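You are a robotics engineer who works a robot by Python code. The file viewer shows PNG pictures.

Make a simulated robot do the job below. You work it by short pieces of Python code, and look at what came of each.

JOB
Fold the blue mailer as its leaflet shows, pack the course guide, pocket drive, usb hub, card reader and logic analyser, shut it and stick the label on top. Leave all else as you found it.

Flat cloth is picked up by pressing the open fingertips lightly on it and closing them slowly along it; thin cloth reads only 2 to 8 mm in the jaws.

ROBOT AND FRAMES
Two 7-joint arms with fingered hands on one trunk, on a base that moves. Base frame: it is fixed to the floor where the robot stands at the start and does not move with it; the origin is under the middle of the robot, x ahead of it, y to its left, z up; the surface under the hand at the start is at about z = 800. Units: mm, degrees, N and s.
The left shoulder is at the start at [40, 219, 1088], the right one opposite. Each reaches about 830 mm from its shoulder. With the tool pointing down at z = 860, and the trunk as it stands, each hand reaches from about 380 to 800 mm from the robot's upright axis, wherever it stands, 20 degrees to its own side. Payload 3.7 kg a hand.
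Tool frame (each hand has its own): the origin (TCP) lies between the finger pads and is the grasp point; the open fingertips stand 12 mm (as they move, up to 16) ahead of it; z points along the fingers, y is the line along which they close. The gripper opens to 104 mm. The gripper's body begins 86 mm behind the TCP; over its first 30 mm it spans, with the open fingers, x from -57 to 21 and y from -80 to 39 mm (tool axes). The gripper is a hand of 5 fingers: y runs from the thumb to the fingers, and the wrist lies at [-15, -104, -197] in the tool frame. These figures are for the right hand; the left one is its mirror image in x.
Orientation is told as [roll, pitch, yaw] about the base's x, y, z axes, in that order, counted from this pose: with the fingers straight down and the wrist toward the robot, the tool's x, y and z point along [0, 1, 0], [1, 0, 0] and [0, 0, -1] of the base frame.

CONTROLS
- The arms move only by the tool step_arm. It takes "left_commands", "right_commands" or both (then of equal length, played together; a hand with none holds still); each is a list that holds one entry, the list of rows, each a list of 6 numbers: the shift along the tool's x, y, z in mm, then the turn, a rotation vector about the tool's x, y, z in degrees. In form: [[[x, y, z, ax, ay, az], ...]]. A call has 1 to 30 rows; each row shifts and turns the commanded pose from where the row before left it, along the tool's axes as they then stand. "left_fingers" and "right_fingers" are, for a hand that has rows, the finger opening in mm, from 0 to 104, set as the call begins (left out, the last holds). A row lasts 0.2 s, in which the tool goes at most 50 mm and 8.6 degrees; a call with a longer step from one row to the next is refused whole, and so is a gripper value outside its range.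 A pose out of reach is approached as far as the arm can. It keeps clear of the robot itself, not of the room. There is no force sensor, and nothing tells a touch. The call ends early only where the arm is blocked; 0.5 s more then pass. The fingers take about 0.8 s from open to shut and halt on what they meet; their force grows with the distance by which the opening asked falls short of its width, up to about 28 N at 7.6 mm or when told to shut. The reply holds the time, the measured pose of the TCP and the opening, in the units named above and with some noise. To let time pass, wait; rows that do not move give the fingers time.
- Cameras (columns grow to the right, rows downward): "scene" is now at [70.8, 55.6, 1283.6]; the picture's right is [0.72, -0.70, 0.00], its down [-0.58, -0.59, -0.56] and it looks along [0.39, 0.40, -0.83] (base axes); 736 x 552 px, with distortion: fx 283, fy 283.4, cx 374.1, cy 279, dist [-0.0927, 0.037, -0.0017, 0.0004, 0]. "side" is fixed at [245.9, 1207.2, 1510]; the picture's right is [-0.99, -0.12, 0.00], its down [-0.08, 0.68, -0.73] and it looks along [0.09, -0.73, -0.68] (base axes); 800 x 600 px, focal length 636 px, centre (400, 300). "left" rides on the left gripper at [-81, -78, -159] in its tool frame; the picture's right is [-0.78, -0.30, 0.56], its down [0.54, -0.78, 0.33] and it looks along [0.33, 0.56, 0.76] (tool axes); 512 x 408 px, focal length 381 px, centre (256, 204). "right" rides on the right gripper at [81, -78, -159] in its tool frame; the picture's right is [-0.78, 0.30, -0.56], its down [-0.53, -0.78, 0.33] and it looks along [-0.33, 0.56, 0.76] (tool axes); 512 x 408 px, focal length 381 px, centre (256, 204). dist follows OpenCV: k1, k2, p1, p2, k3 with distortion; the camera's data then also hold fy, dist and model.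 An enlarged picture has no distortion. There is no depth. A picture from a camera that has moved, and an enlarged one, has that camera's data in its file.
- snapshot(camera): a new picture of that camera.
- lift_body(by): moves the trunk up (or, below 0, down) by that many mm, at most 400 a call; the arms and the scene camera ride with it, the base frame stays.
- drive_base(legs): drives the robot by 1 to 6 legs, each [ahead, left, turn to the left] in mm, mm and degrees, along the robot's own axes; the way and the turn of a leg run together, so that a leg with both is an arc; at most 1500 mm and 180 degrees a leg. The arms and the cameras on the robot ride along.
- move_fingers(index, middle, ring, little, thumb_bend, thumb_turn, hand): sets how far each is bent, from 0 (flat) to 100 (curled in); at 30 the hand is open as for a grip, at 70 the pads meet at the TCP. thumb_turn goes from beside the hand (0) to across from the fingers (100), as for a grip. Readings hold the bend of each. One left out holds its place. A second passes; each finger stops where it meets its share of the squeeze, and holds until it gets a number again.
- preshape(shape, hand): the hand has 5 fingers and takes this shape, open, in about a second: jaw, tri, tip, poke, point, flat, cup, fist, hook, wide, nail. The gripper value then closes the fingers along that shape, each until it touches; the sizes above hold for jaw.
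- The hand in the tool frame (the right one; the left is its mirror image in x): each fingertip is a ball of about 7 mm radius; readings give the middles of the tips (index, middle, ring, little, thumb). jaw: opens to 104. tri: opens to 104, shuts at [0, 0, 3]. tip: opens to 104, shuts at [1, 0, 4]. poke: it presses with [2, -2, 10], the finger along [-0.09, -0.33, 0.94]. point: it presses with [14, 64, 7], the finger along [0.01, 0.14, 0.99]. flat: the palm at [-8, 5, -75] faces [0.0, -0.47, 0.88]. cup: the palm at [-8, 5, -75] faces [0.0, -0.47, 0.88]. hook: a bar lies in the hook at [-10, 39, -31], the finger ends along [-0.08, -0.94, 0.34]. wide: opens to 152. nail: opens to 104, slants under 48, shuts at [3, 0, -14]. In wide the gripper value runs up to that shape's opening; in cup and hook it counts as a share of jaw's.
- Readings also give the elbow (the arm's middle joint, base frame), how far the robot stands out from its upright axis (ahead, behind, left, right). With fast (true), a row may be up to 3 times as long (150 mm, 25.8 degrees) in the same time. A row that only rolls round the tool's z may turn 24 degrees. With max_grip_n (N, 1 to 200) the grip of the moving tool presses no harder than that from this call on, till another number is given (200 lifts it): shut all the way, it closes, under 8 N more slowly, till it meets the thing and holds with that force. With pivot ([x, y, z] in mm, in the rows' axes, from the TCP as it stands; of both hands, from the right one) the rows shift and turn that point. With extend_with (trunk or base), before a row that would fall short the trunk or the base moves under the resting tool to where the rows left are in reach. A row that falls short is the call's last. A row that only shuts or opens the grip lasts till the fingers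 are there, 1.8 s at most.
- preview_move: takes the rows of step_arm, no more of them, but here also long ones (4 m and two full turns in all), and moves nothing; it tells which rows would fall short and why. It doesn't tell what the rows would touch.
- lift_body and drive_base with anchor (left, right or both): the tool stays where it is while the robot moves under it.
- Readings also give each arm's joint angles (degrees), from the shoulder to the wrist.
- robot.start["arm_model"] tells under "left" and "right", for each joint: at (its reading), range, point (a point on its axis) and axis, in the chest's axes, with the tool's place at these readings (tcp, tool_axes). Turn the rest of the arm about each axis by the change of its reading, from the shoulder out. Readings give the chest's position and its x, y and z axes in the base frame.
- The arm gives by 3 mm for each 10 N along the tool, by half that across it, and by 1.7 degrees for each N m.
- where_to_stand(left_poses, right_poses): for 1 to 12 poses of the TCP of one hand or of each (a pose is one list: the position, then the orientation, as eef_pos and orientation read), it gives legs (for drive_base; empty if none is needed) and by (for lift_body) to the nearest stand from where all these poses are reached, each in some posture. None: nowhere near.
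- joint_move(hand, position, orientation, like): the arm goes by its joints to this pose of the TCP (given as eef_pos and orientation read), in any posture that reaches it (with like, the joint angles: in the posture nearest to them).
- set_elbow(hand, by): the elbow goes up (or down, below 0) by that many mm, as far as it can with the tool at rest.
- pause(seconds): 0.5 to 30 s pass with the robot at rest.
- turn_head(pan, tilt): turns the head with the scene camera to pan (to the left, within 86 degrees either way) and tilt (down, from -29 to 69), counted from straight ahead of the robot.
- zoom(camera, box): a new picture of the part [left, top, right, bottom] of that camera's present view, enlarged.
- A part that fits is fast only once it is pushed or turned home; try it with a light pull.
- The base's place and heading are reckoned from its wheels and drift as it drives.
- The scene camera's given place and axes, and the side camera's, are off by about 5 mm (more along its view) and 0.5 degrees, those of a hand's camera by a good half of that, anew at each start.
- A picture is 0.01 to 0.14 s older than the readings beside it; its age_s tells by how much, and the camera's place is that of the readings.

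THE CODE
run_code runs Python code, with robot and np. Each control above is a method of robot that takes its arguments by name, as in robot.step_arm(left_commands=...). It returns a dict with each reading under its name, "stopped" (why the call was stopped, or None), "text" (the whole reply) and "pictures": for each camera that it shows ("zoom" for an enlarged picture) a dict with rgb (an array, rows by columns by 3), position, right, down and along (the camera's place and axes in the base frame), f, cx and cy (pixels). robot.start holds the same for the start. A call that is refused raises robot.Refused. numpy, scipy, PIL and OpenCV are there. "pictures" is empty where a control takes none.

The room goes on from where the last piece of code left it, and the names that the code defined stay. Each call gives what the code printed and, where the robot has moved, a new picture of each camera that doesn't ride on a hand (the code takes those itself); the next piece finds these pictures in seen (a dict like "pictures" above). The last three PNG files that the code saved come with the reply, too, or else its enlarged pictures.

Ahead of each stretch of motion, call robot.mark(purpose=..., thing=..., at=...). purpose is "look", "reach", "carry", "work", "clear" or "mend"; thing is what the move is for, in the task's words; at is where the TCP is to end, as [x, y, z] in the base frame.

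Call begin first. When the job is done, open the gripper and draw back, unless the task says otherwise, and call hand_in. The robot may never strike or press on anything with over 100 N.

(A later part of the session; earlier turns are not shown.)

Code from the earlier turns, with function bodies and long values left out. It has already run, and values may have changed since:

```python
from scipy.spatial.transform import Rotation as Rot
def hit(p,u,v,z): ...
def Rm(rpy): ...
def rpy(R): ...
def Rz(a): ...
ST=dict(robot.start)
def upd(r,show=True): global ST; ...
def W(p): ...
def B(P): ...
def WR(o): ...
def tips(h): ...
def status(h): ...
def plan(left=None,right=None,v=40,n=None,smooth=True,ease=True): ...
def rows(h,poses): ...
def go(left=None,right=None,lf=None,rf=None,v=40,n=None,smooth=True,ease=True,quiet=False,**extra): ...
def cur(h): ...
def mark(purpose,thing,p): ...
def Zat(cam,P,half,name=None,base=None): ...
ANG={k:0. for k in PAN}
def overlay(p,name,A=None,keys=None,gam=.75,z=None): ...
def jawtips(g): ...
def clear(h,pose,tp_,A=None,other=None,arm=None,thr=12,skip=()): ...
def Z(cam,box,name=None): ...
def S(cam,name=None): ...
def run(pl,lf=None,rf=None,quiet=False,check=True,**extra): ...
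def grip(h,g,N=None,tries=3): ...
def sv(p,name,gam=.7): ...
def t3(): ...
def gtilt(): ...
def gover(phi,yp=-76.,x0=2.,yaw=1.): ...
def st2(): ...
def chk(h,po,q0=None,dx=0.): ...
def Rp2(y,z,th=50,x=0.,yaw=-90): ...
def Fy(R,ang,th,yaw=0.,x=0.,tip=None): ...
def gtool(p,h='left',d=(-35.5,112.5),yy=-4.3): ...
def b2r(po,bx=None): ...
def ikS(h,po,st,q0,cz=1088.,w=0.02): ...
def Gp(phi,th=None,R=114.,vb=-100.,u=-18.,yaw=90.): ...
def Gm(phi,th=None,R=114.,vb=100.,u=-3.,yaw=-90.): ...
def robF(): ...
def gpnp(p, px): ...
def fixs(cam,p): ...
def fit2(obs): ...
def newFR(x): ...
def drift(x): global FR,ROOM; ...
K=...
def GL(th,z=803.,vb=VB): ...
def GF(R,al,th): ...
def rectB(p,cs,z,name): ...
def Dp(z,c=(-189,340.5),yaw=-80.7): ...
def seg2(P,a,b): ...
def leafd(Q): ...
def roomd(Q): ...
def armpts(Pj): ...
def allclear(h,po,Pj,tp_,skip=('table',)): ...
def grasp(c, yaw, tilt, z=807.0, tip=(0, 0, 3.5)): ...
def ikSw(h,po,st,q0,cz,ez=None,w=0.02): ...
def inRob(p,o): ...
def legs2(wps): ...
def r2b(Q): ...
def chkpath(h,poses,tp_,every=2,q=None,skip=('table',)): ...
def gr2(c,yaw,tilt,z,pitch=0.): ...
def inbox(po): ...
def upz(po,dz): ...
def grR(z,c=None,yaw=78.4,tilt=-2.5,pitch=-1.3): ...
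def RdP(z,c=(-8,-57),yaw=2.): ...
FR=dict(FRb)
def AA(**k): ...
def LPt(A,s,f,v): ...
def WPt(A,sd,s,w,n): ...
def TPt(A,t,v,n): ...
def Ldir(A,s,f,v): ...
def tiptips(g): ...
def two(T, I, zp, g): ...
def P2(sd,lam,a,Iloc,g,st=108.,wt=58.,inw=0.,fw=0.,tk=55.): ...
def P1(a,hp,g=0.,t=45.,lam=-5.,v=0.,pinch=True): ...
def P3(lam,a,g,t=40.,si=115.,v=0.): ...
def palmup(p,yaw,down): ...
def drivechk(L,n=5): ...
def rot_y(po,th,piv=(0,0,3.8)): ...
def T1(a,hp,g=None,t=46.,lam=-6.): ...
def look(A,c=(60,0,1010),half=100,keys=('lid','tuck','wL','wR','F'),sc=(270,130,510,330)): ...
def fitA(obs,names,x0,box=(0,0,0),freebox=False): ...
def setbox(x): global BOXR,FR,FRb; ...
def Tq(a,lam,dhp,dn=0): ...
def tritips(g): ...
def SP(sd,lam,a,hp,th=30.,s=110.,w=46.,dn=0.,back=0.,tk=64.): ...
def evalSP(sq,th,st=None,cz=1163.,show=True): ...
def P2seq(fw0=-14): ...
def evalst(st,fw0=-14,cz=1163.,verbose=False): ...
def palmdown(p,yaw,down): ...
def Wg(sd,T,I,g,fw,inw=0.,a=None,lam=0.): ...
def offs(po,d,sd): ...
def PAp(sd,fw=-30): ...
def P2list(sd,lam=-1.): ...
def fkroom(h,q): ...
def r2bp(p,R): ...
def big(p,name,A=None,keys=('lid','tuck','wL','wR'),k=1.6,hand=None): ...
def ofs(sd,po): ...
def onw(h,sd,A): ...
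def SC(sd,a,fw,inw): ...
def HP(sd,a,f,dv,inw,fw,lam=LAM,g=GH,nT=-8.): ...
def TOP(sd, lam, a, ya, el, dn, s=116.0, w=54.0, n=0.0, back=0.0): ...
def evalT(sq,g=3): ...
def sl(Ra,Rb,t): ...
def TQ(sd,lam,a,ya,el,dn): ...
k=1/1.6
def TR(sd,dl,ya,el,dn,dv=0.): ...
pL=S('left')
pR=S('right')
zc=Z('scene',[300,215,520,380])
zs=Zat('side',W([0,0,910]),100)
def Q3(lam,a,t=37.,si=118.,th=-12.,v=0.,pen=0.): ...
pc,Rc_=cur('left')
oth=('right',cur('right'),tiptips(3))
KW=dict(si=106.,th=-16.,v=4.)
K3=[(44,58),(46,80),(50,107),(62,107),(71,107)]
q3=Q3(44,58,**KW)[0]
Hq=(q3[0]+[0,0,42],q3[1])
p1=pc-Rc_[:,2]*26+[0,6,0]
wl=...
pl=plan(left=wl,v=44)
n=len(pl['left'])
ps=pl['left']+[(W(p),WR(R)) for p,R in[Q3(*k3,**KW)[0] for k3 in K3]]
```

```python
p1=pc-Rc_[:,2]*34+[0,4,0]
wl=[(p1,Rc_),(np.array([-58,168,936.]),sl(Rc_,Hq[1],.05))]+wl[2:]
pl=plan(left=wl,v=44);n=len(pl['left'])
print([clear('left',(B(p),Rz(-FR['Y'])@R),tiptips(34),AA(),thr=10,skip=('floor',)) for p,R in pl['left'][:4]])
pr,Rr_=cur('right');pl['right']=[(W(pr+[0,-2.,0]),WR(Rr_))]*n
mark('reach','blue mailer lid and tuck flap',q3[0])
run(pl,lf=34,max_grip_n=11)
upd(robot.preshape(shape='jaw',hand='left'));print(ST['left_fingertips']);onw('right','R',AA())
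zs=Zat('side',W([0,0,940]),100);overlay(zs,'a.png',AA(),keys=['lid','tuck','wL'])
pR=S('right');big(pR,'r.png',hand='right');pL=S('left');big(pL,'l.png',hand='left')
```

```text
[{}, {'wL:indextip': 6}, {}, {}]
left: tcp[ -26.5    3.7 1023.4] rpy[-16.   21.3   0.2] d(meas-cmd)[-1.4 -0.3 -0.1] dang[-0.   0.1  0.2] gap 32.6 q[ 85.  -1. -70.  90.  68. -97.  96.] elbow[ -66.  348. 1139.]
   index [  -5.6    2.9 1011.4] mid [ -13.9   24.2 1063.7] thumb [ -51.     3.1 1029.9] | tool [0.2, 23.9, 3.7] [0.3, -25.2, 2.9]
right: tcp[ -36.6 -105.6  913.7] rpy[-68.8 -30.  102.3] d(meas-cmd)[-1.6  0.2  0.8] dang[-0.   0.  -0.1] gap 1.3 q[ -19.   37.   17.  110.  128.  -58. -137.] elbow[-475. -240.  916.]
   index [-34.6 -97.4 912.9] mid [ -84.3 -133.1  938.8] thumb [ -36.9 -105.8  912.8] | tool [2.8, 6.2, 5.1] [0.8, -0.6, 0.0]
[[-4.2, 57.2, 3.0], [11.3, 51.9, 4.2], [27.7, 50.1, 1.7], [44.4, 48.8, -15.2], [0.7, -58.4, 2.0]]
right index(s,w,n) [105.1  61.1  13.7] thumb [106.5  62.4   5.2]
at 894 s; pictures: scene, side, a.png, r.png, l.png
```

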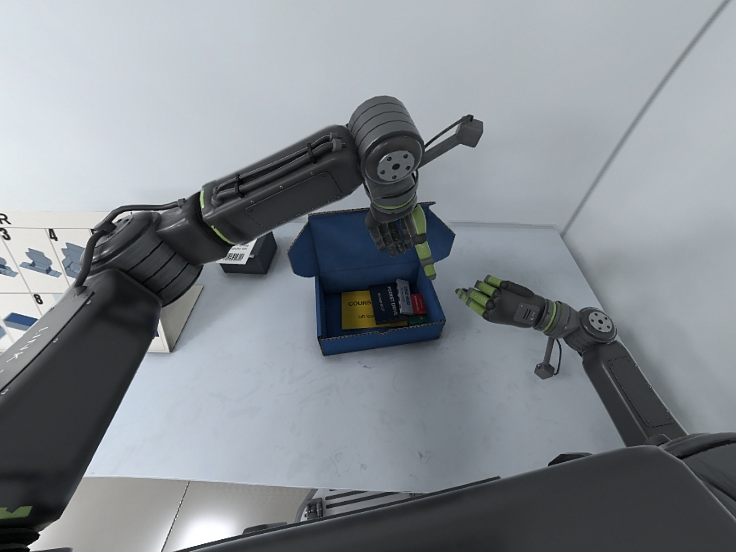

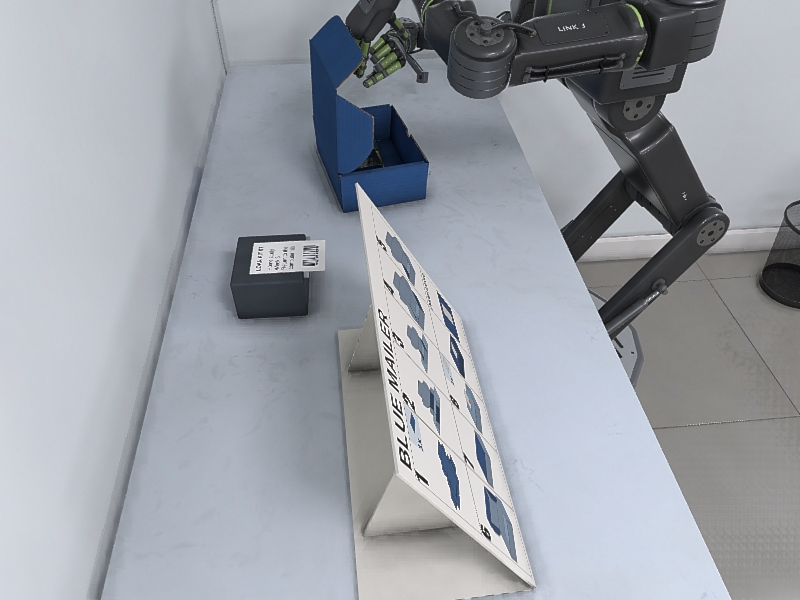

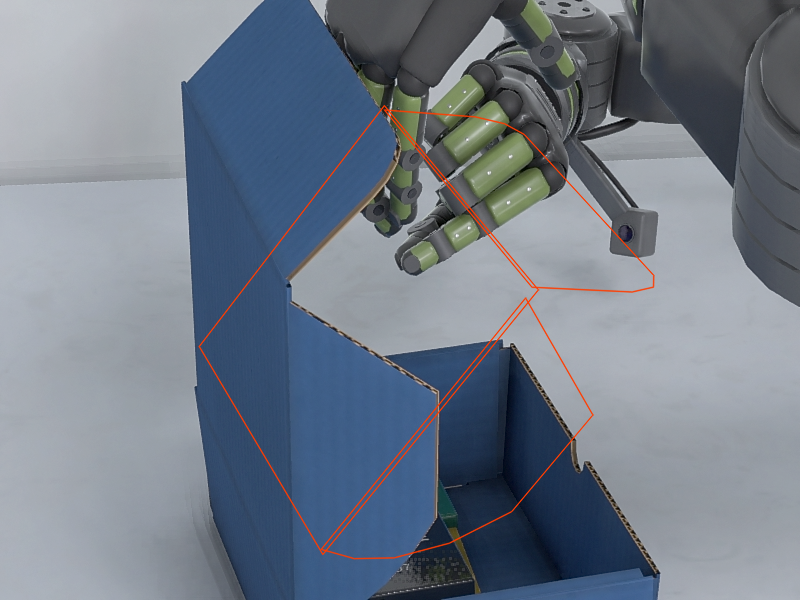

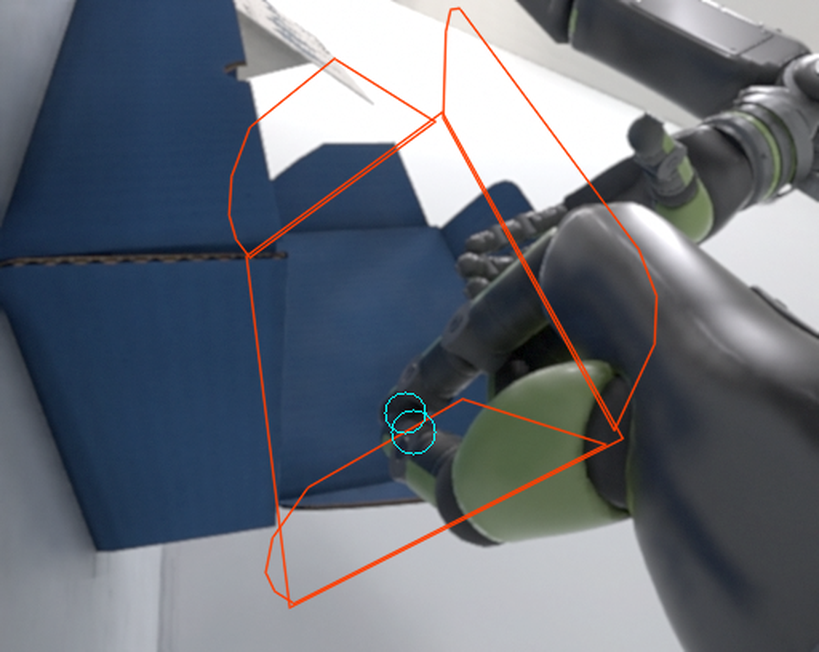

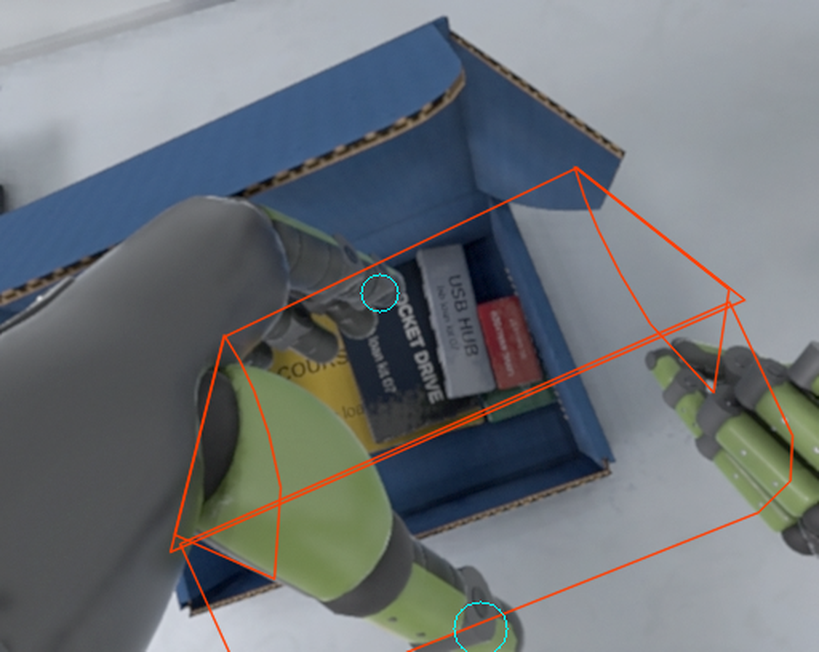

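```python
z1=Z('scene',[295,250,455,370]);sv(z1,'a1.png')
zs=Zat('side',W([20,50,940]),110);sv(zs,'a2.png')
zl=Z('left',[150,110,410,330]);sv(zl,'a3.png')
status('left');status('right')
```

```text
left: tcp[ -26.5    3.8 1023.2] rpy[-16.   21.1   0.3] d(meas-cmd)[-1.4 -0.3 -0.3] dang[ 0.  -0.1  0.3] gap 93.1 q[ 85.  -1. -70.  90.  68. -97.  96.] elbow[ -66.  348. 1139.]
   index [  26.3   -0.9 1001. ] mid [ 19.3  13.7 997.8] thumb [ -81.7    3.7 1042.3] | tool [-4.2, 57.2, 3.0] [0.7, -58.4, 2.0]
right: tcp[ -36.7 -105.8  913.7] rpy[-68.9 -30.1 102.3] d(meas-cmd)[-1.8 -0.   0.8] dang[ 0.1 -0.  -0.1] gap 1.3 q[ -19.   37.   17.  110.  129.  -58. -137.] elbow[-475. -240.  916.]
   index [-34.7 -97.6 913. ] mid [ -84.5 -133.4  938.7] thumb [ -37.  -106.   912.8] | tool [2.8, 6.2, 5.1] [0.8, -0.6, 0.0]
at 894 s; pictures: a1.png, a2.png, a3.png
```

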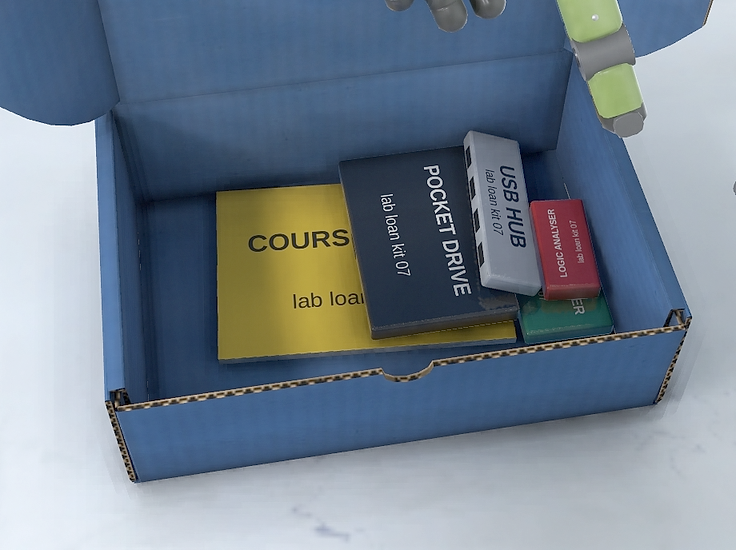

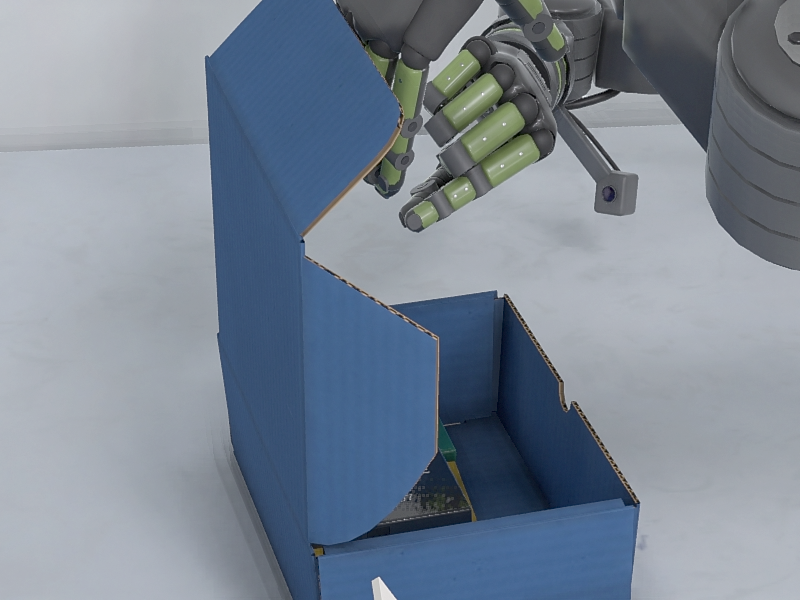

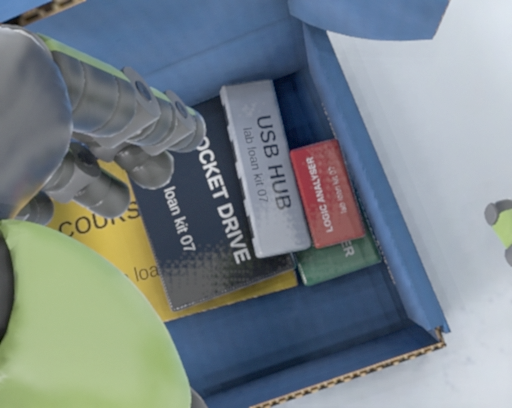

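```python
zc=Z('scene',[280,190,480,340]);sv(zc,'a3.png')
x=fitA([(z1,(133,482),K['bFL']),(z1,(655,405),K['bFR']),(z1,(146,201),K['iBL']),(z1,(95,118),K['tBL']),(zs,(218,334),K['tBR']),(zs,(315,556),K['tBL']),(zs,(438,338),('wL',287,184)),(zs,(438,452),('wL',227,184)),(zs,(206,57),('lid',320,-114.5,800)),(zs,(302,238),('lid',320,114.5,800)),(zs,(401,115),('tuck',384,103))],['lid','tuck','wL'],[3,57,50],box=(0,60,-4),freebox=True)
setbox(x[3:]);ANG.update(lid=float(x[0]),tuck=float(x[1]),wL=float(x[2]),wR=50.)
z2=Z('scene',[375,265,450,335]);sv(z2,'a2.png')
rectB(z1,[(530,201),(580,199),(600,285),(545,288)],825,'analyser')
print('reader front corners',[B(hit(z1,*c,813)).round() for c in[(524,331),(612,322)]])
rectB(z1,[(338,160),(490,145),(519,308),(372,327)],818,'drive')
print('guide',[B(hit(z1,*c,807.7)).round() for c in[(216,192),(218,359),(515,336)]])
print('robot',B([*ST['robot x, y, heading'][:2],0]),ST['robot x, y, heading'][2]-FR['Y'])
overlay(zc,'b.png',AA(),keys=['lid','tuck','wL','wR','F'])
```

```text
['lid', 'tuck', 'wL'] [ 2.5 43.  49.6 18.4 60.1 -3.7] res [ 0.   1.2  4.4  0.2 -5.   1.   0.8 -5.6  0.  -4.   0.8  1.3  1.6  0.3  0.9  2.2  0.3 -2.  -0.4  0.  -2.2  2.5]
box in room [ 29.2 -26.9  10.8]
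analyser centre [  2.2 -97.6 825. ] edges [26.4 54.  27.6 54.3] dirs [-96.3 175.2  84.5  -6.1]
reader front corners [array([-39., -68., 813.]), array([ -41., -112.,  813.])]
drive centre [ 25.2 -32.6 818. ] edges [ 84.2 105.8  73.9 107.5] dirs [-91.9 175.   89.3   0.6]
guide [array([ 77.,  75., 808.]), array([-27.,  83., 808.]), array([-38., -64., 808.])]
robot [-459.5   82.1    0. ] 0.972240726576679
at 894 s; pictures: a3.png, a2.png, b.png
```

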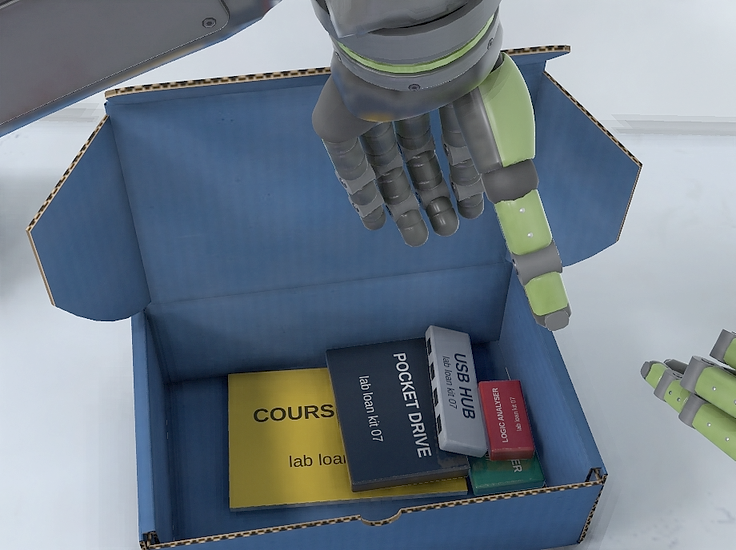

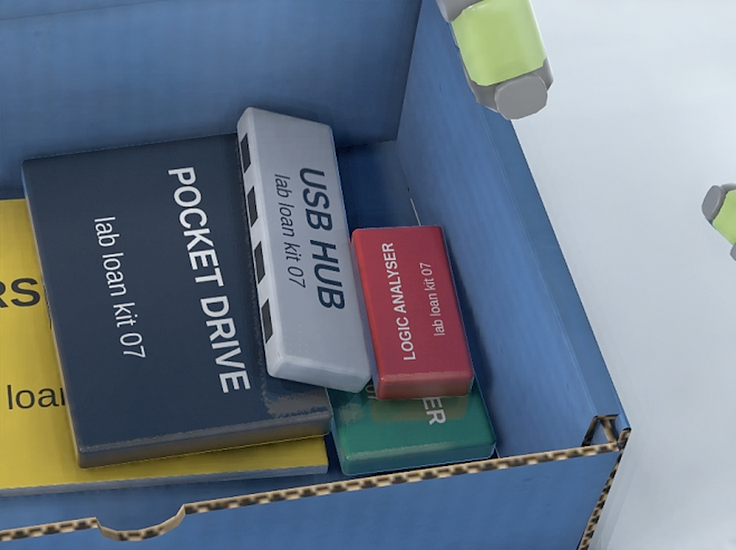

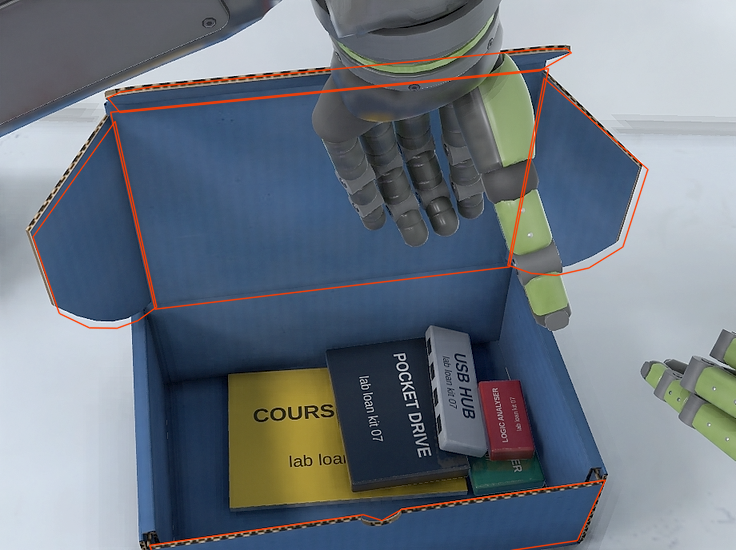

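```python
status('left');status('right')
Anow=AA();Arest=AA(lid=12,tuck=57)
pc,Rc_=cur('left');pr,Rr_=cur('right')
Rg=Rm([0,0,-4])@Rot.from_euler('y',-14,degrees=True).as_matrix()
Gr=(np.array([-6,-95,815.5]),Rg)
print('grasp',clear('left',Gr,jawtips(84),Arest,thr=20,skip=('table','floor')))
Hr=(np.array([-14,-86,915.]),Rg)
wl=[(pc+[-32,-3,-28],sl(Rc_,Rg,.35)),(np.array([-45,-76,945.]),sl(Rc_,Rg,.85)),Hr]
Wr=(np.array([-10,-290,1010.]),Rm([25,-30,35]))
wr=[(pr+[-5,-55,25],sl(Rr_,Wr[1],.15)),(np.array([-25,-275,985.]),sl(Rr_,Wr[1],.6)),Wr]
pl=plan(left=wl,right=wr,v=36);n=len(pl['left']);print(n)
for i in range(n):
    o={h:(B(pl[h][i][0]),Rz(-FR['Y'])@pl[h][i][1]) for h in pl}
    print(i,o['left'][0].round(),clear('left',o['left'],jawtips(90),Arest,other=('right',o['right'],tiptips(50)),thr=20,skip=('floor',)),clear('right',o['right'],tiptips(50),Arest,thr=20,skip=('floor',)))
print(robot.preview_move(**{h+'_commands':[rows(h,pl[h])] for h in pl})['text'][:300])
chkpath('right',pl['right'],tiptips(50),every=3);chkpath('left',pl['left']+[(W(Gr[0]),WR(Gr[1]))],jawtips(84),every=4)
```

```text
left: tcp[ -41.1  -59.1 1023.2] rpy[-16.   21.1   4. ] d(meas-cmd)[-1.4 -0.3 -0.3] dang[ 0.  -0.1  0.3] gap 93.1 q[ 85.  -1. -70.  90.  68. -97.  96.] elbow[-103.  282. 1139.]
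   index [  11.8  -60.3 1001. ] mid [  3.9 -46.2 997.8] thumb [ -96.2  -62.8 1042.3] | tool [-4.2, 57.2, 3.0] [0.7, -58.4, 2.0]
right: tcp[ -44.3 -169.1  913.7] rpy[-68.9 -30.1 106. ] d(meas-cmd)[-1.8 -0.2  0.8] dang[ 0.1 -0.  -0.1] gap 1.3 q[ -19.   37.   17.  110.  129.  -58. -137.] elbow[-472. -331.  916.]
   index [ -42.7 -160.8  913. ] mid [ -90.1 -199.7  938.7] thumb [ -44.5 -169.3  912.8] | tool [2.8, 6.2, 5.1] [0.8, -0.6, 0.0]
grasp {'iR:indextip': 6, 'iR:index': 7, 'eBR:indextip': 10, 'eBR:index': 11, 'F:thumb': 13, 'oR:indextip': 13, 'oR:index': 14, 'F:thumbtip': 18, 'sR:index': 18, 'iR:thumbtip': 19, 'iR:thumb': 20}
15
0 [ -44.  -59. 1021.] {'tuck:middle': -9, 'tuck:index': -9, 'tuck:ring': -9, 'tuck:little': -8, 'tuck:palm': 7, 'lid:middle': 20} {}
1 [ -52.  -59. 1017.] {'tuck:little': -9, 'tuck:middle': -9, 'tuck:ring': -9, 'tuck:index': -8, 'tuck:palm': 1} {}
2 [ -62.  -60. 1010.] {'tuck:ring': -10, 'tuck:middle': -9, 'tuck:index': -9, 'tuck:little': -5, 'tuck:palm': -3} {}
3 [ -69.  -61. 1003.] {'tuck:middle': -8, 'tuck:index': -5, 'tuck:ring': -2, 'tuck:palm': 0, 'tuck:little': 4} {}
4 [-72. -62. 994.] {'tuck:middle': -1, 'tuck:index': -1, 'tuck:palm': 1, 'tuck:ring': 5, 'tuck:little': 10} {}
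5 [-70. -63. 985.] {'tuck:palm': 0, 'tuck:index': 4, 'tuck:middle': 5, 'tuck:ring': 11, 'tuck:little': 15} {}
6 [-66. -66. 975.] {'tuck:palm': -2, 'tuck:index': 10, 'tuck:middle': 11, 'tuck:ring': 18} {}
7 [-60. -69. 966.] {'tuck:palm': -1, 'tuck:index': 16, 'tuck:middle': 18} {}
8 [-53. -72. 956.] {'tuck:palm': 5} {}
9 [-47. -75. 947.] {'tuck:palm': 11} {}
10 [-40. -78. 938.] {'tuck:palm': 17} {}
11 [-32. -81. 930.] {} {}
12 [-23. -83. 922.] {'lid:middle': 20} {}
13 [-17. -85. 917.] {'lid:middle': 15, 'lid:ring': 16} {}
14 [-14. -86. 915.] {'lid:middle': 12, 'lid:ring': 14, 'lid:little': 19, 'tuck:flange': 19} {}
every row is in reach
left fingertips at the last pose, as now bent (base frame): [[535.0, -1.0, 914.0], [527.0, 13.0, 908.0], [520.0, 27.0, 907.0], [511.0, 45.0, 921.0], [420.0, -36.0, 913.0]]
right fingertips at the last pose, as now bent (base frame): [[559.0, -193.0, 1012.0], [574.0, -242.0, 105
0 [  20. -213.  918.] e0 [-13, 25, 26, 110, 116, -71, -125] elb [-365. -391.  877.] {'arm-table': 25, 'hand-boxwalls': 50, 'hand-lid': 107}
3 [  31. -269.  949.] e0 [-7, 28, 36, 107, 113, -79, -100] elb [-333. -404.  884.] {'arm-table': 18, 'hand-boxwalls': 113, 'hand-lid': 116}
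6 [  48. -294.  974.] e0 [-3, 37, 35, 104, 112, -78, -77] elb [-304. -439.  912.] {'arm-table': 44, 'hand-lid': 108, 'hand-boxwalls': 151}
9 [  61. -306.  992.] e0 [2, 46, 30, 99, 111, -78, -57] elb [-277. -466.  943.] {'arm-table': 75, 'hand-lid': 103, 'hand-boxwalls': 176}
12 [  71. -313. 1006.] e0 [8, 53, 23, 93, 112, -79, -39] elb [-253. -485.  975.] {'hand-lid': 101, 'arm-table': 107, 'hand-boxwalls': 191}
14 [  74. -314. 1010.] e0 [11, 54, 20, 91, 113, -80, -34] elb [-246. -489.  985.] {'hand-lid': 100, 'arm-table': 117, 'hand-boxwalls': 194}
0 [  -3.  -93. 1021.] e0 [94, 3, -81, 92, 77, -86, 100] elb [-128.  245. 1187.] {'hand-lid': 51, 'hand-boxwalls': 125, 'arm-lid': 162}
4 [ -30. -101.  994.] e0 [101, 3, -92, 103, 73, -78, 110] elb [-132.  244. 1217.] {'hand-lid': 80, 'hand-boxwalls': 101, 'arm-lid': 188}
8 [ -10. -108.  956.] e0 [93, 1, -94, 102, 58, -79, 109] elb [-126.  235. 1173.] {'hand-lid': 64, 'hand-boxwalls': 70, 'arm-lid': 172}
12 [  22. -113.  922.] e0 [83, -1, -92, 97, 45, -80, 102] elb [-127.  227. 1119.] {'hand-boxwalls': 31, 'hand-lid': 35, 'arm-lid': 148}
15 [  41. -121.  816.] e0 [65, -3, -92, 85, 28, -73, 96] elb [-152.  209. 1026.] {'hand-boxwalls': 6, 'hand-lid': 30, 'arm-boxwalls': 74}
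at 894 s; pictures: scene, side
```

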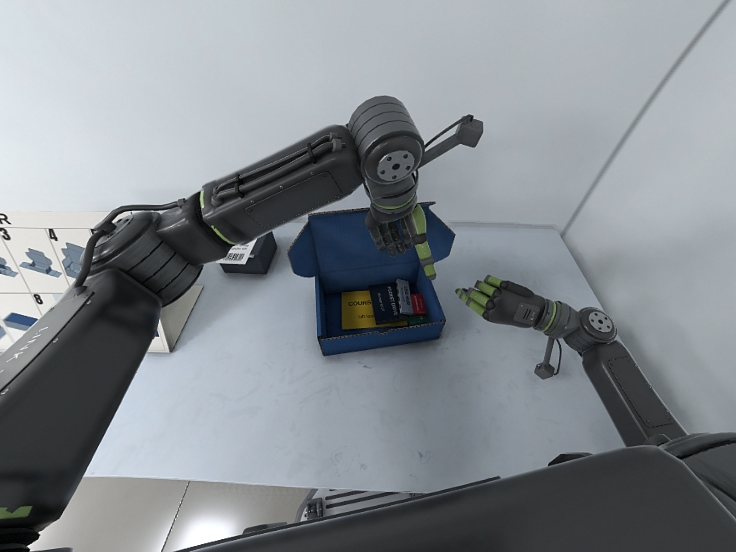

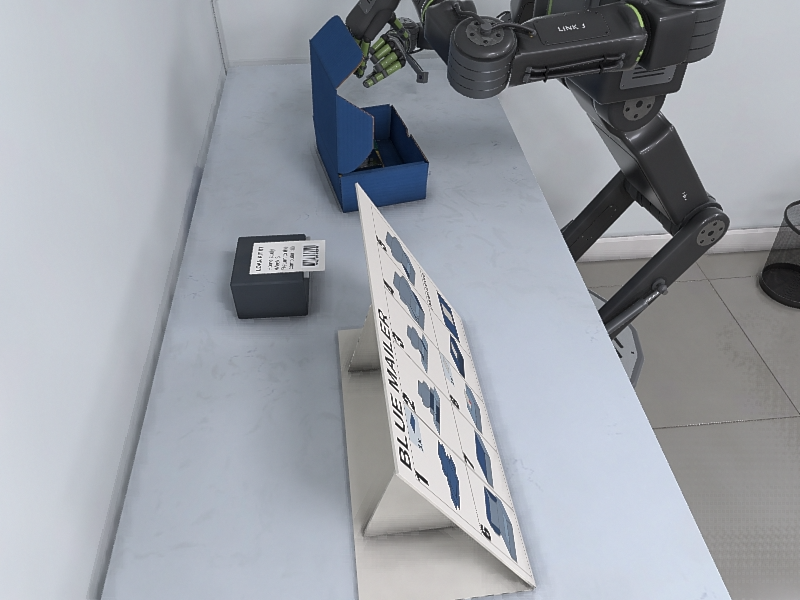

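```python
Hr=(np.array([-48,-78,935.]),Rg)
wl=[(pc+[-38,0,-8],sl(Rc_,Rg,.2)),(np.array([-92,-62,990.]),sl(Rc_,Rg,.55)),(np.array([-72,-72,950.]),sl(Rc_,Rg,.9)),Hr]
pl=plan(left=wl,right=wr,v=32)
print([min(list(clear('left',(B(p),Rz(-FR['Y'])@R),jawtips(90),Arest,thr=30,skip=('floor',)).values())+[30]) for p,R in pl['left']])
mark('mend','card reader',Hr[0])
run(pl,lf=86,rf=60,max_grip_n=200)
zs=Zat('side',W([20,0,940]),110);overlay(zs,'a.png',Arest,keys=['lid','tuck','wL','F'])
pL=S('left');big(pL,'l.png',Arest,keys=('F','iR','Bk'),hand='left')
zc=Z('scene',[280,190,500,365]);overlay(zc,'b.png',Arest,keys=['lid','tuck','wL','wR','F'])
```

```text
[-9, -9, -9, -6, 1, 8, 14, 19, 22, 22, 21, 22, 22, 22, 23, 23]
left: tcp[-49.5 -77.5 934.1] rpy[-14.   -0.1  -3.8] d(meas-cmd)[-1.5  0.5 -0.9] dang[-0.  -0.1  0.2] gap 87.1 q[ 82.  -0. -90. 103.  43. -86. 104.] elbow[-106.  286. 1113.]
   index [ -0.1 -87.2 932. ] mid [  0.8 -71.3 928. ] thumb [-101.2  -74.6  931.2] | tool [-5.7, 49.9, 3.7] [0.1, -51.8, 2.9]
right: tcp[ -12.5 -290.7 1013.8] rpy[ 25.2 -29.7  34.8] d(meas-cmd)[-2.5 -0.7  3.8] dang[-0.   0.3 -0.1] gap 61.5 q[ -5.  76.  11.  91. 140. -61. -48.] elbow[-395. -445. 1086.]
   index [  14.9 -269.9 1028.6] mid [ -14.6 -326.4 1045.6] thumb [ -39.6 -307.4  992.8] | tool [-0.4, 37.2, 4.4] [0.5, -38.0, 3.0]
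at 898 s; pictures: scene, side, a.png, l.png, b.png
```

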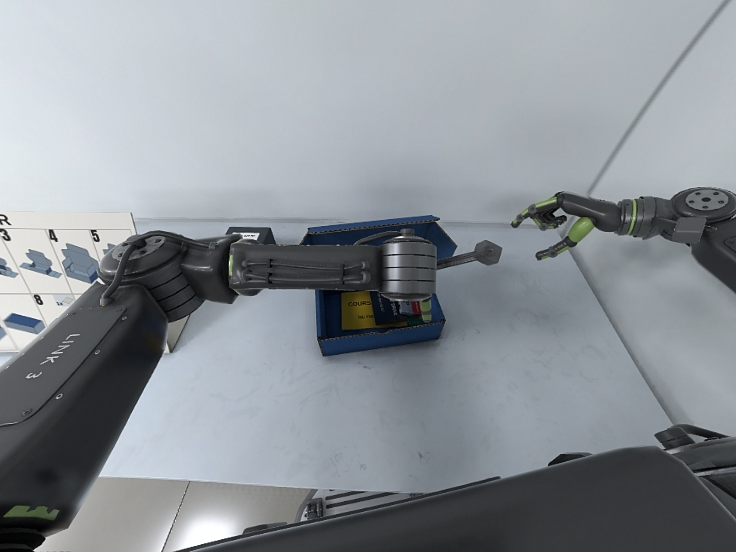

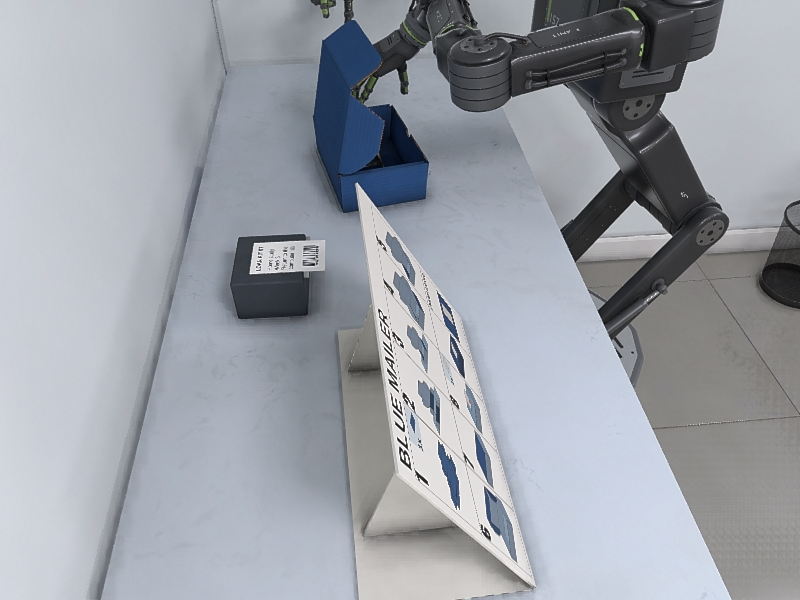

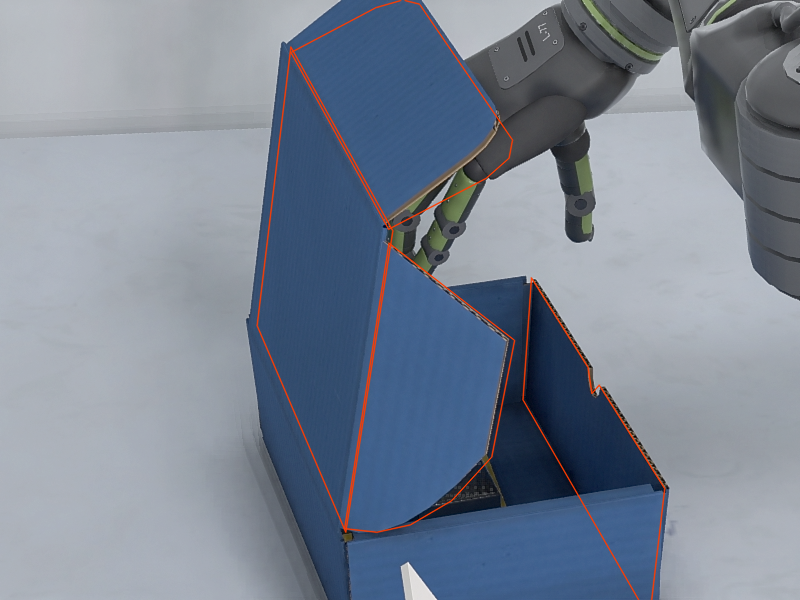

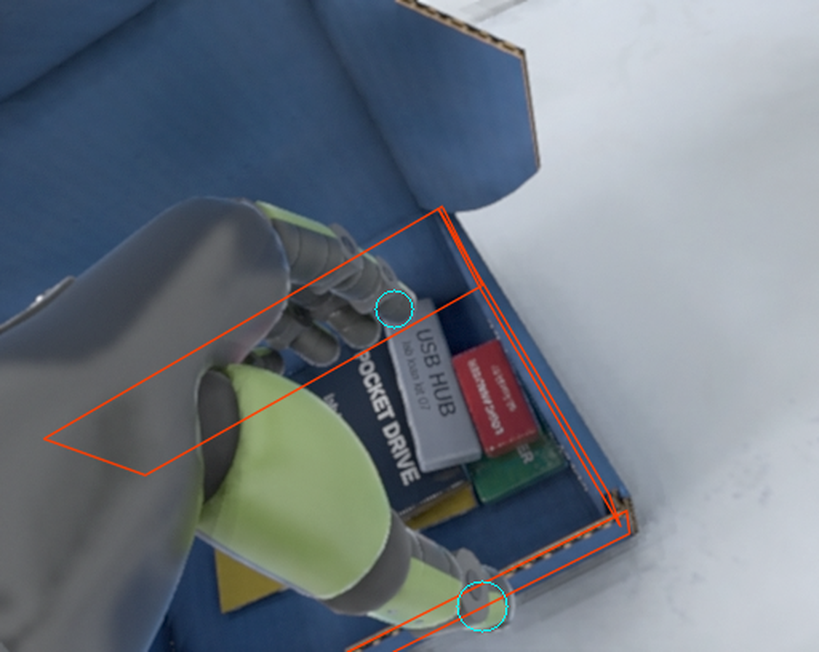

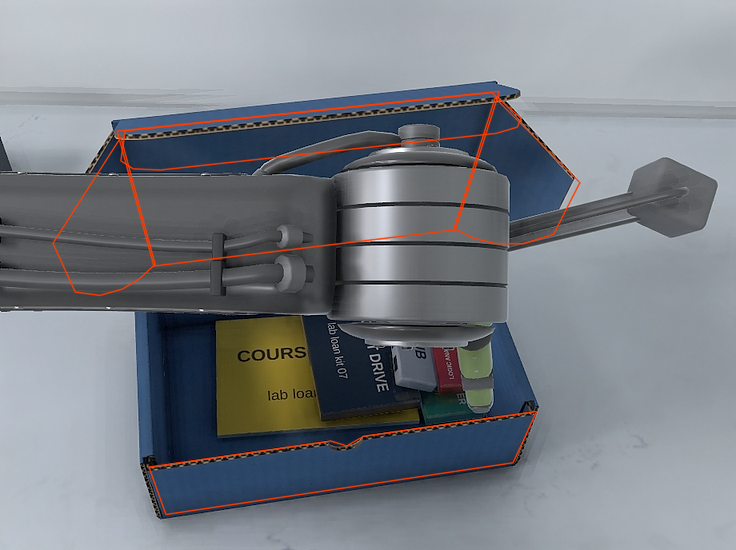

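```python
zl=Z('left',[230,170,420,345]);sv(zl,'a1.png',.6)
zl2=Z('left',[290,240,400,345]);sv(zl2,'a2.png',.55)
z1=Z('scene',[300,290,460,365]);sv(z1,'a3.png',.6)
```

```text
at 898 s; pictures: a1.png, a2.png, a3.png
```

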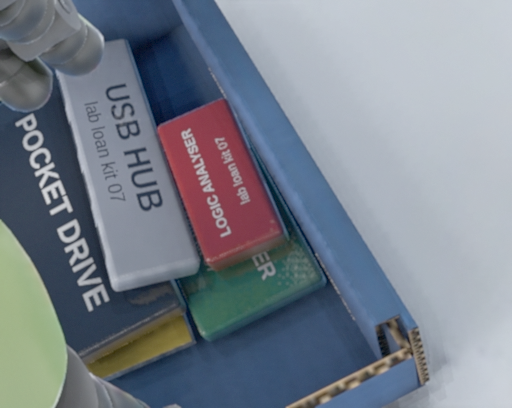

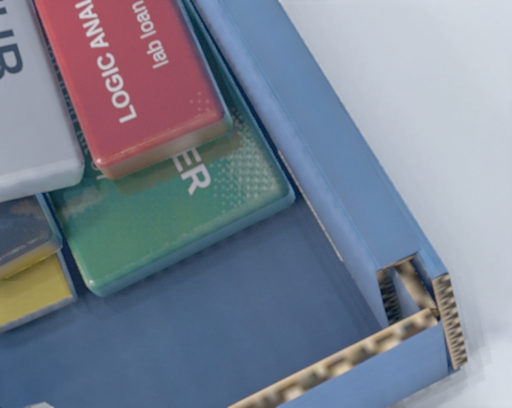

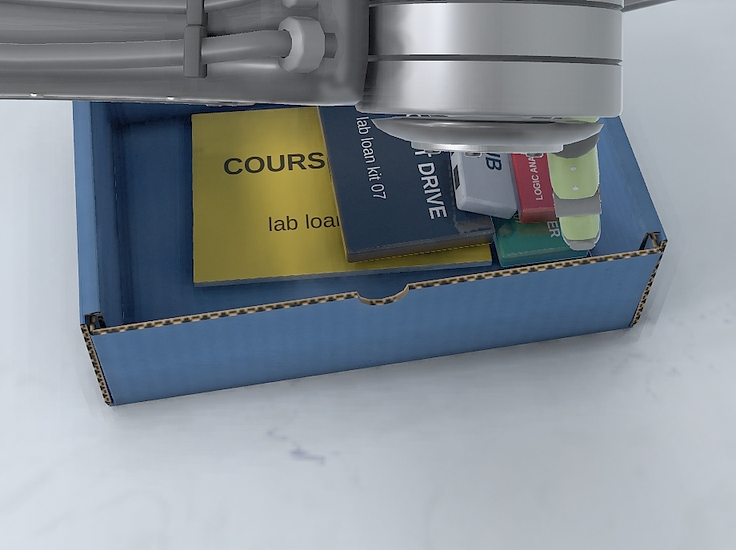

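```python
print('reader top front',[B(hit(zl2,*c,813)).round(1) for c in[(88,285),(292,190)]])
print('wall inner top',[B(hit(zl2,*c,882)).round(1) for c in[(378,268),(215,0)]],'outer',[B(hit(zl2,*c,882)).round(1) for c in[(433,248),(283,0)]],'base',[B(hit(zl2,*c,803)).round(1) for c in[(342,262),(280,165)]])
rectB(zl,[(157,125),(226,98),(285,233),(205,262)],825,'analyser')
print('hub right edge',[B(hit(zl,*c,z_)).round(1) for c,z_ in[((128,40),823),((200,262),823)]],'left',[B(hit(zl,*c,z_)).round(1) for c,z_ in[((57,75),831),((108,280),831)]])
print('guide FR',B(hit(zl,193,338,807.7)).round(1),'drive FR',B(hit(zl,181,304,818)).round(1))
xx=fit2([(z1,(109,405),K['bFL']),(z1,(632,326),K['bFR'])])
Gr=(np.array([-6,-99,815.]),Rg)
print(clear('left',Gr,tiptips(84),AA(lid=11,tuck=45,wR=48),thr=20,skip=('table','floor')));print(clear('left',cur('left'),tiptips(104),AA(lid=11,tuck=45,wR=48),thr=30))
```

```text
reader top front [array([-39.6, -70.4, 813. ]), array([ -41.7, -115. ,  813. ])]
wall inner top [array([ -78.1, -119.3,  882. ]), array([ -29.6, -118.6,  882. ])] outer [array([ -79.1, -127.4,  882. ]), array([ -35.1, -127.9,  882. ])] base [array([ -55.6, -116.6,  803. ]), array([ -33. , -115.5,  803. ])]
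analyser centre [   2.7 -100.   825. ] edges [26.9 54.9 28.  55. ] dirs [-98.7 174.5  81.7  -6.7]
hub right edge [array([ 73.1, -94.4, 823. ]), array([-21. , -81.5, 823. ])] left [array([ 69.6, -64.3, 831. ]), array([-14.6, -51.9, 831. ])]
guide FR [-37.8 -66.4 807.7] drive FR [-29. -69. 818.]
fit [1.7 1.5 0.1] res [-1.7  0.1  1.7 -0.6]
{'iR:index': 8, 'iR:indextip': 8, 'eBR:indextip': 11, 'eBR:index': 12, 'F:thumb': 13, 'oR:indextip': 14, 'oR:index': 15, 'sR:index': 15, 'iR:thumbtip': 15, 'iR:thumb': 16, 'F:thumbtip': 18, 'eFR:thumbtip': 18, 'eFR:thumb': 19}
{}
at 898 s; pictures: none, as the robot has not moved
```

```python
ANG.update(lid=11.,tuck=45.,wL=48.,wR=48.)
Gr=(np.array([-7,-103.5,815.]),Rg)
mark('mend','card reader',Gr[0])
upd(robot.preshape(shape='tip',hand='left'))
pl=plan(left=[(np.array([-14,-95,895.]),Rg),upz(Gr,50),upz(Gr,24)],v=28)
print([min(list(clear('left',(B(p),Rz(-FR['Y'])@R),tiptips(84),AA(),thr=30,skip=('floor',)).values())+[30]) for p,R in pl['left']])
run(pl,lf=83)
pL=S('left');big(pL,'l.png',keys=('iR',),hand='left')
zl=Z('left',[170,130,400,370]);big(zl,'l2.png',keys=(),hand='left',k=1.4)
```

```text
[30, 25, 13, 4, 3, 3]
left: tcp[  -9.1 -104.2  839.4] rpy[-14.    0.   -3.8] d(meas-cmd)[-2.1 -0.7  0.4] dang[-0.  -0.   0.2] gap 80.2 q[ 71.  -5. -95.  86.  33. -74.  99.] elbow[-122.  261. 1057.]
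   index [  39.5 -109.4  835.3] mid [-11.6 -83.9 883.1] thumb [ -59.6 -101.6  835.8] | tool [-0.9, 48.8, 4.4] [0.2, -50.6, 3.7]
at 901 s; pictures: scene, side, l.png, l2.png
```

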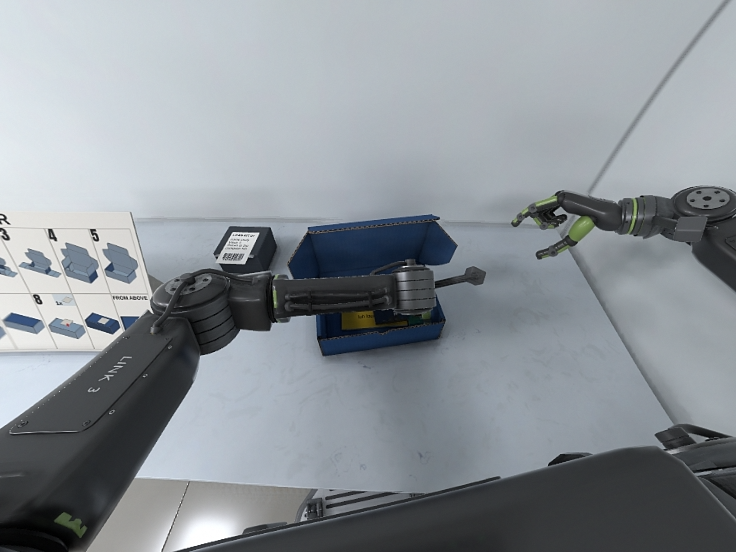

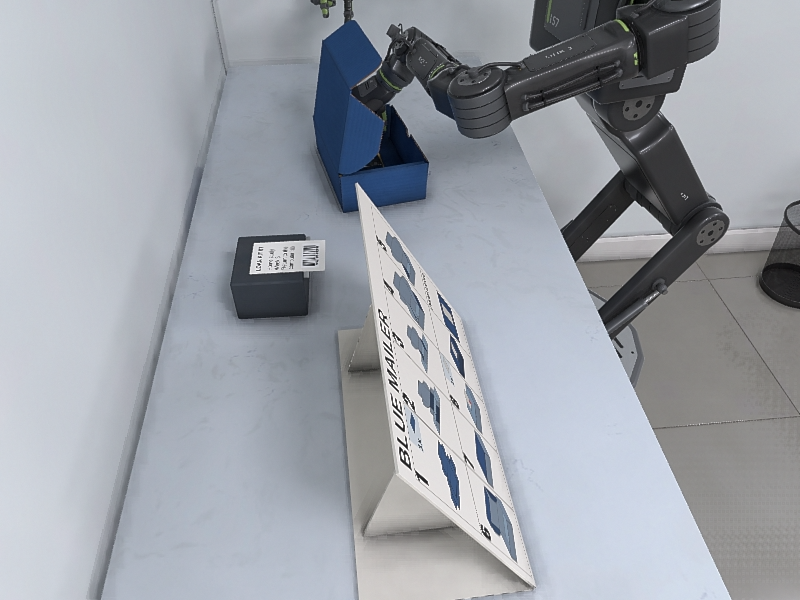

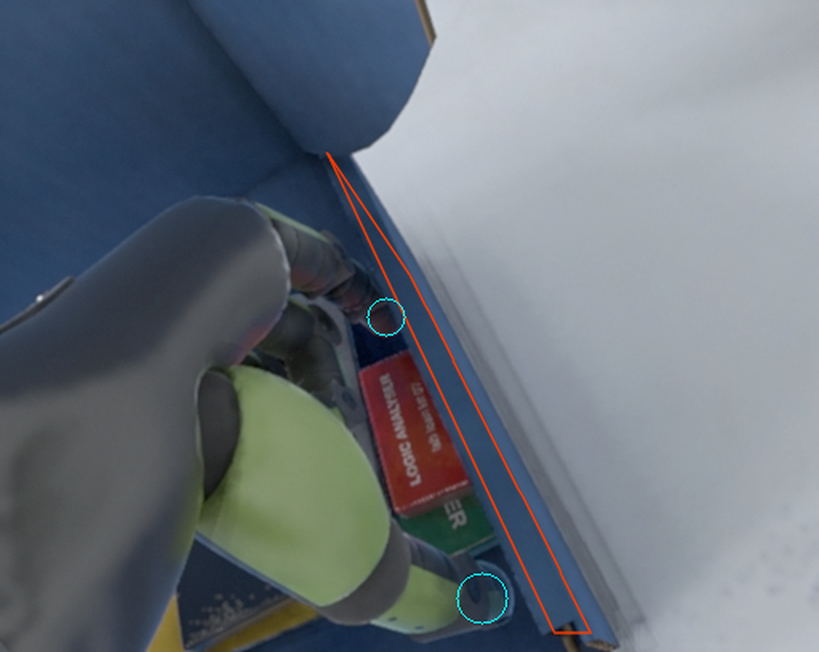

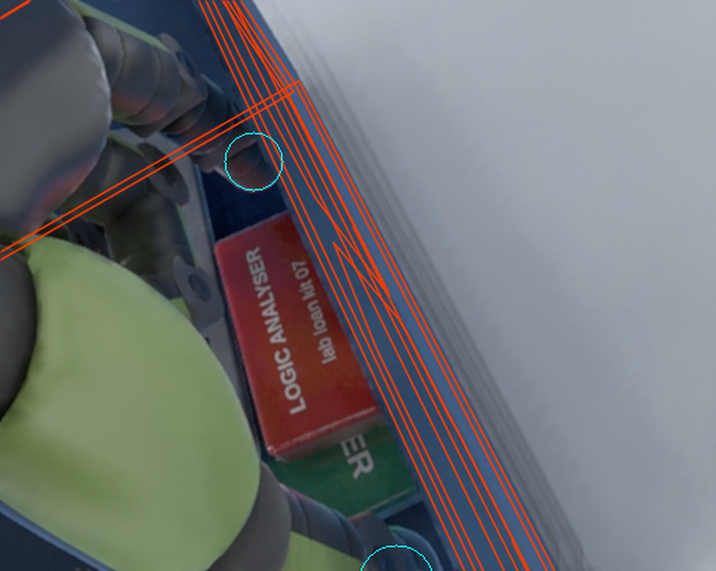

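```python
pc,Rc_=cur('left')
go(left=[(pc+[2,4,-10],Rc_),(pc+[2,4.5,-24],Rc_)],v=13)
grip('left',56,12);print(tips('left')[[0,4]])
pL=S('left');sv(pL,'l.png',.6)
```

```text
left: tcp[ -6.8 -98.1 816.4] rpy[-14.    0.   -3.8] d(meas-cmd)[-1.8  0.9  1.4] dang[-0.  -0.   0.2] gap 80.3 q[ 66.  -4. -93.  84.  29. -73.  96.] elbow[-133.  263. 1030.]
   index [  41.8 -103.3  812.3] mid [ -9.3 -77.7 860.1] thumb [-57.3 -95.4 812.8] | tool [-0.9, 48.8, 4.4] [0.2, -50.6, 3.7]
left gap 66.9 t 902.6 [[0.3, 37.7, 4.7], [8.2, -2.5, -52.3], [24.7, -7.3, -60.2], [36.1, -8.6, -66.4], [0.2, -40.8, 2.8]]
[[  30.8 -101.5  812. ]
 [ -47.5  -95.9  813.8]]
at 903 s; pictures: scene, side, l.png
```

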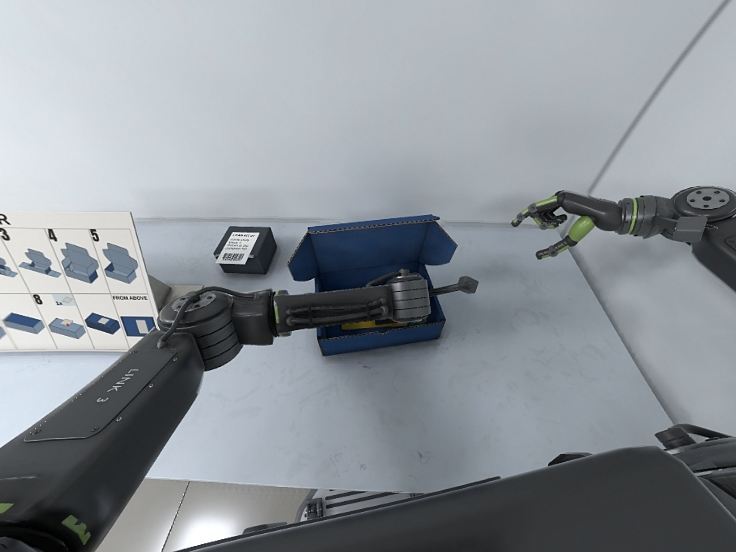

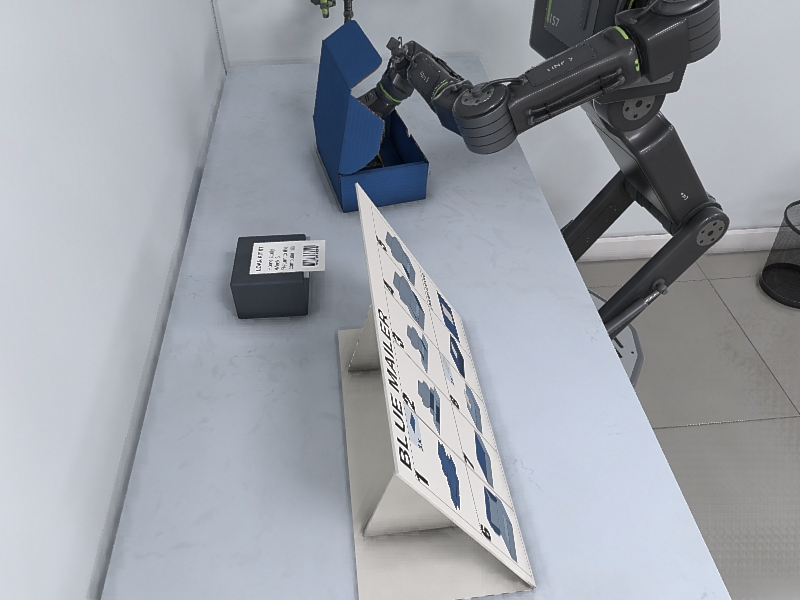

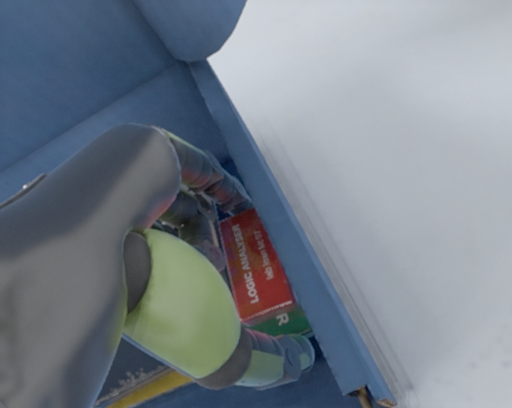

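```python
pc,Rc_=cur('left')
go(left=[(pc+[0,20,0],Rc_)],v=7)
pL=S('left');sv(pL,'l.png',.6)
z1=Z('scene',[300,290,460,365]);sv(z1,'a3.png',.6)
```

```text
left: tcp[ -6.  -80.4 815.7] rpy[-14.   -0.1  -3.8] d(meas-cmd)[-1.  -1.4  0.7] dang[-0.  -0.1  0.2] gap 65.0 q[ 66.  -1. -93.  88.  28. -73.  96.] elbow[-128.  285. 1026.]
   index [ 31.6 -83.8 811.1] mid [ -6.8 -56.8 870.8] thumb [-46.7 -78.2 812.9] | tool [0.3, 37.7, 4.7] [0.2, -40.8, 2.8]
at 904 s; pictures: scene, side, l.png, a3.png
```

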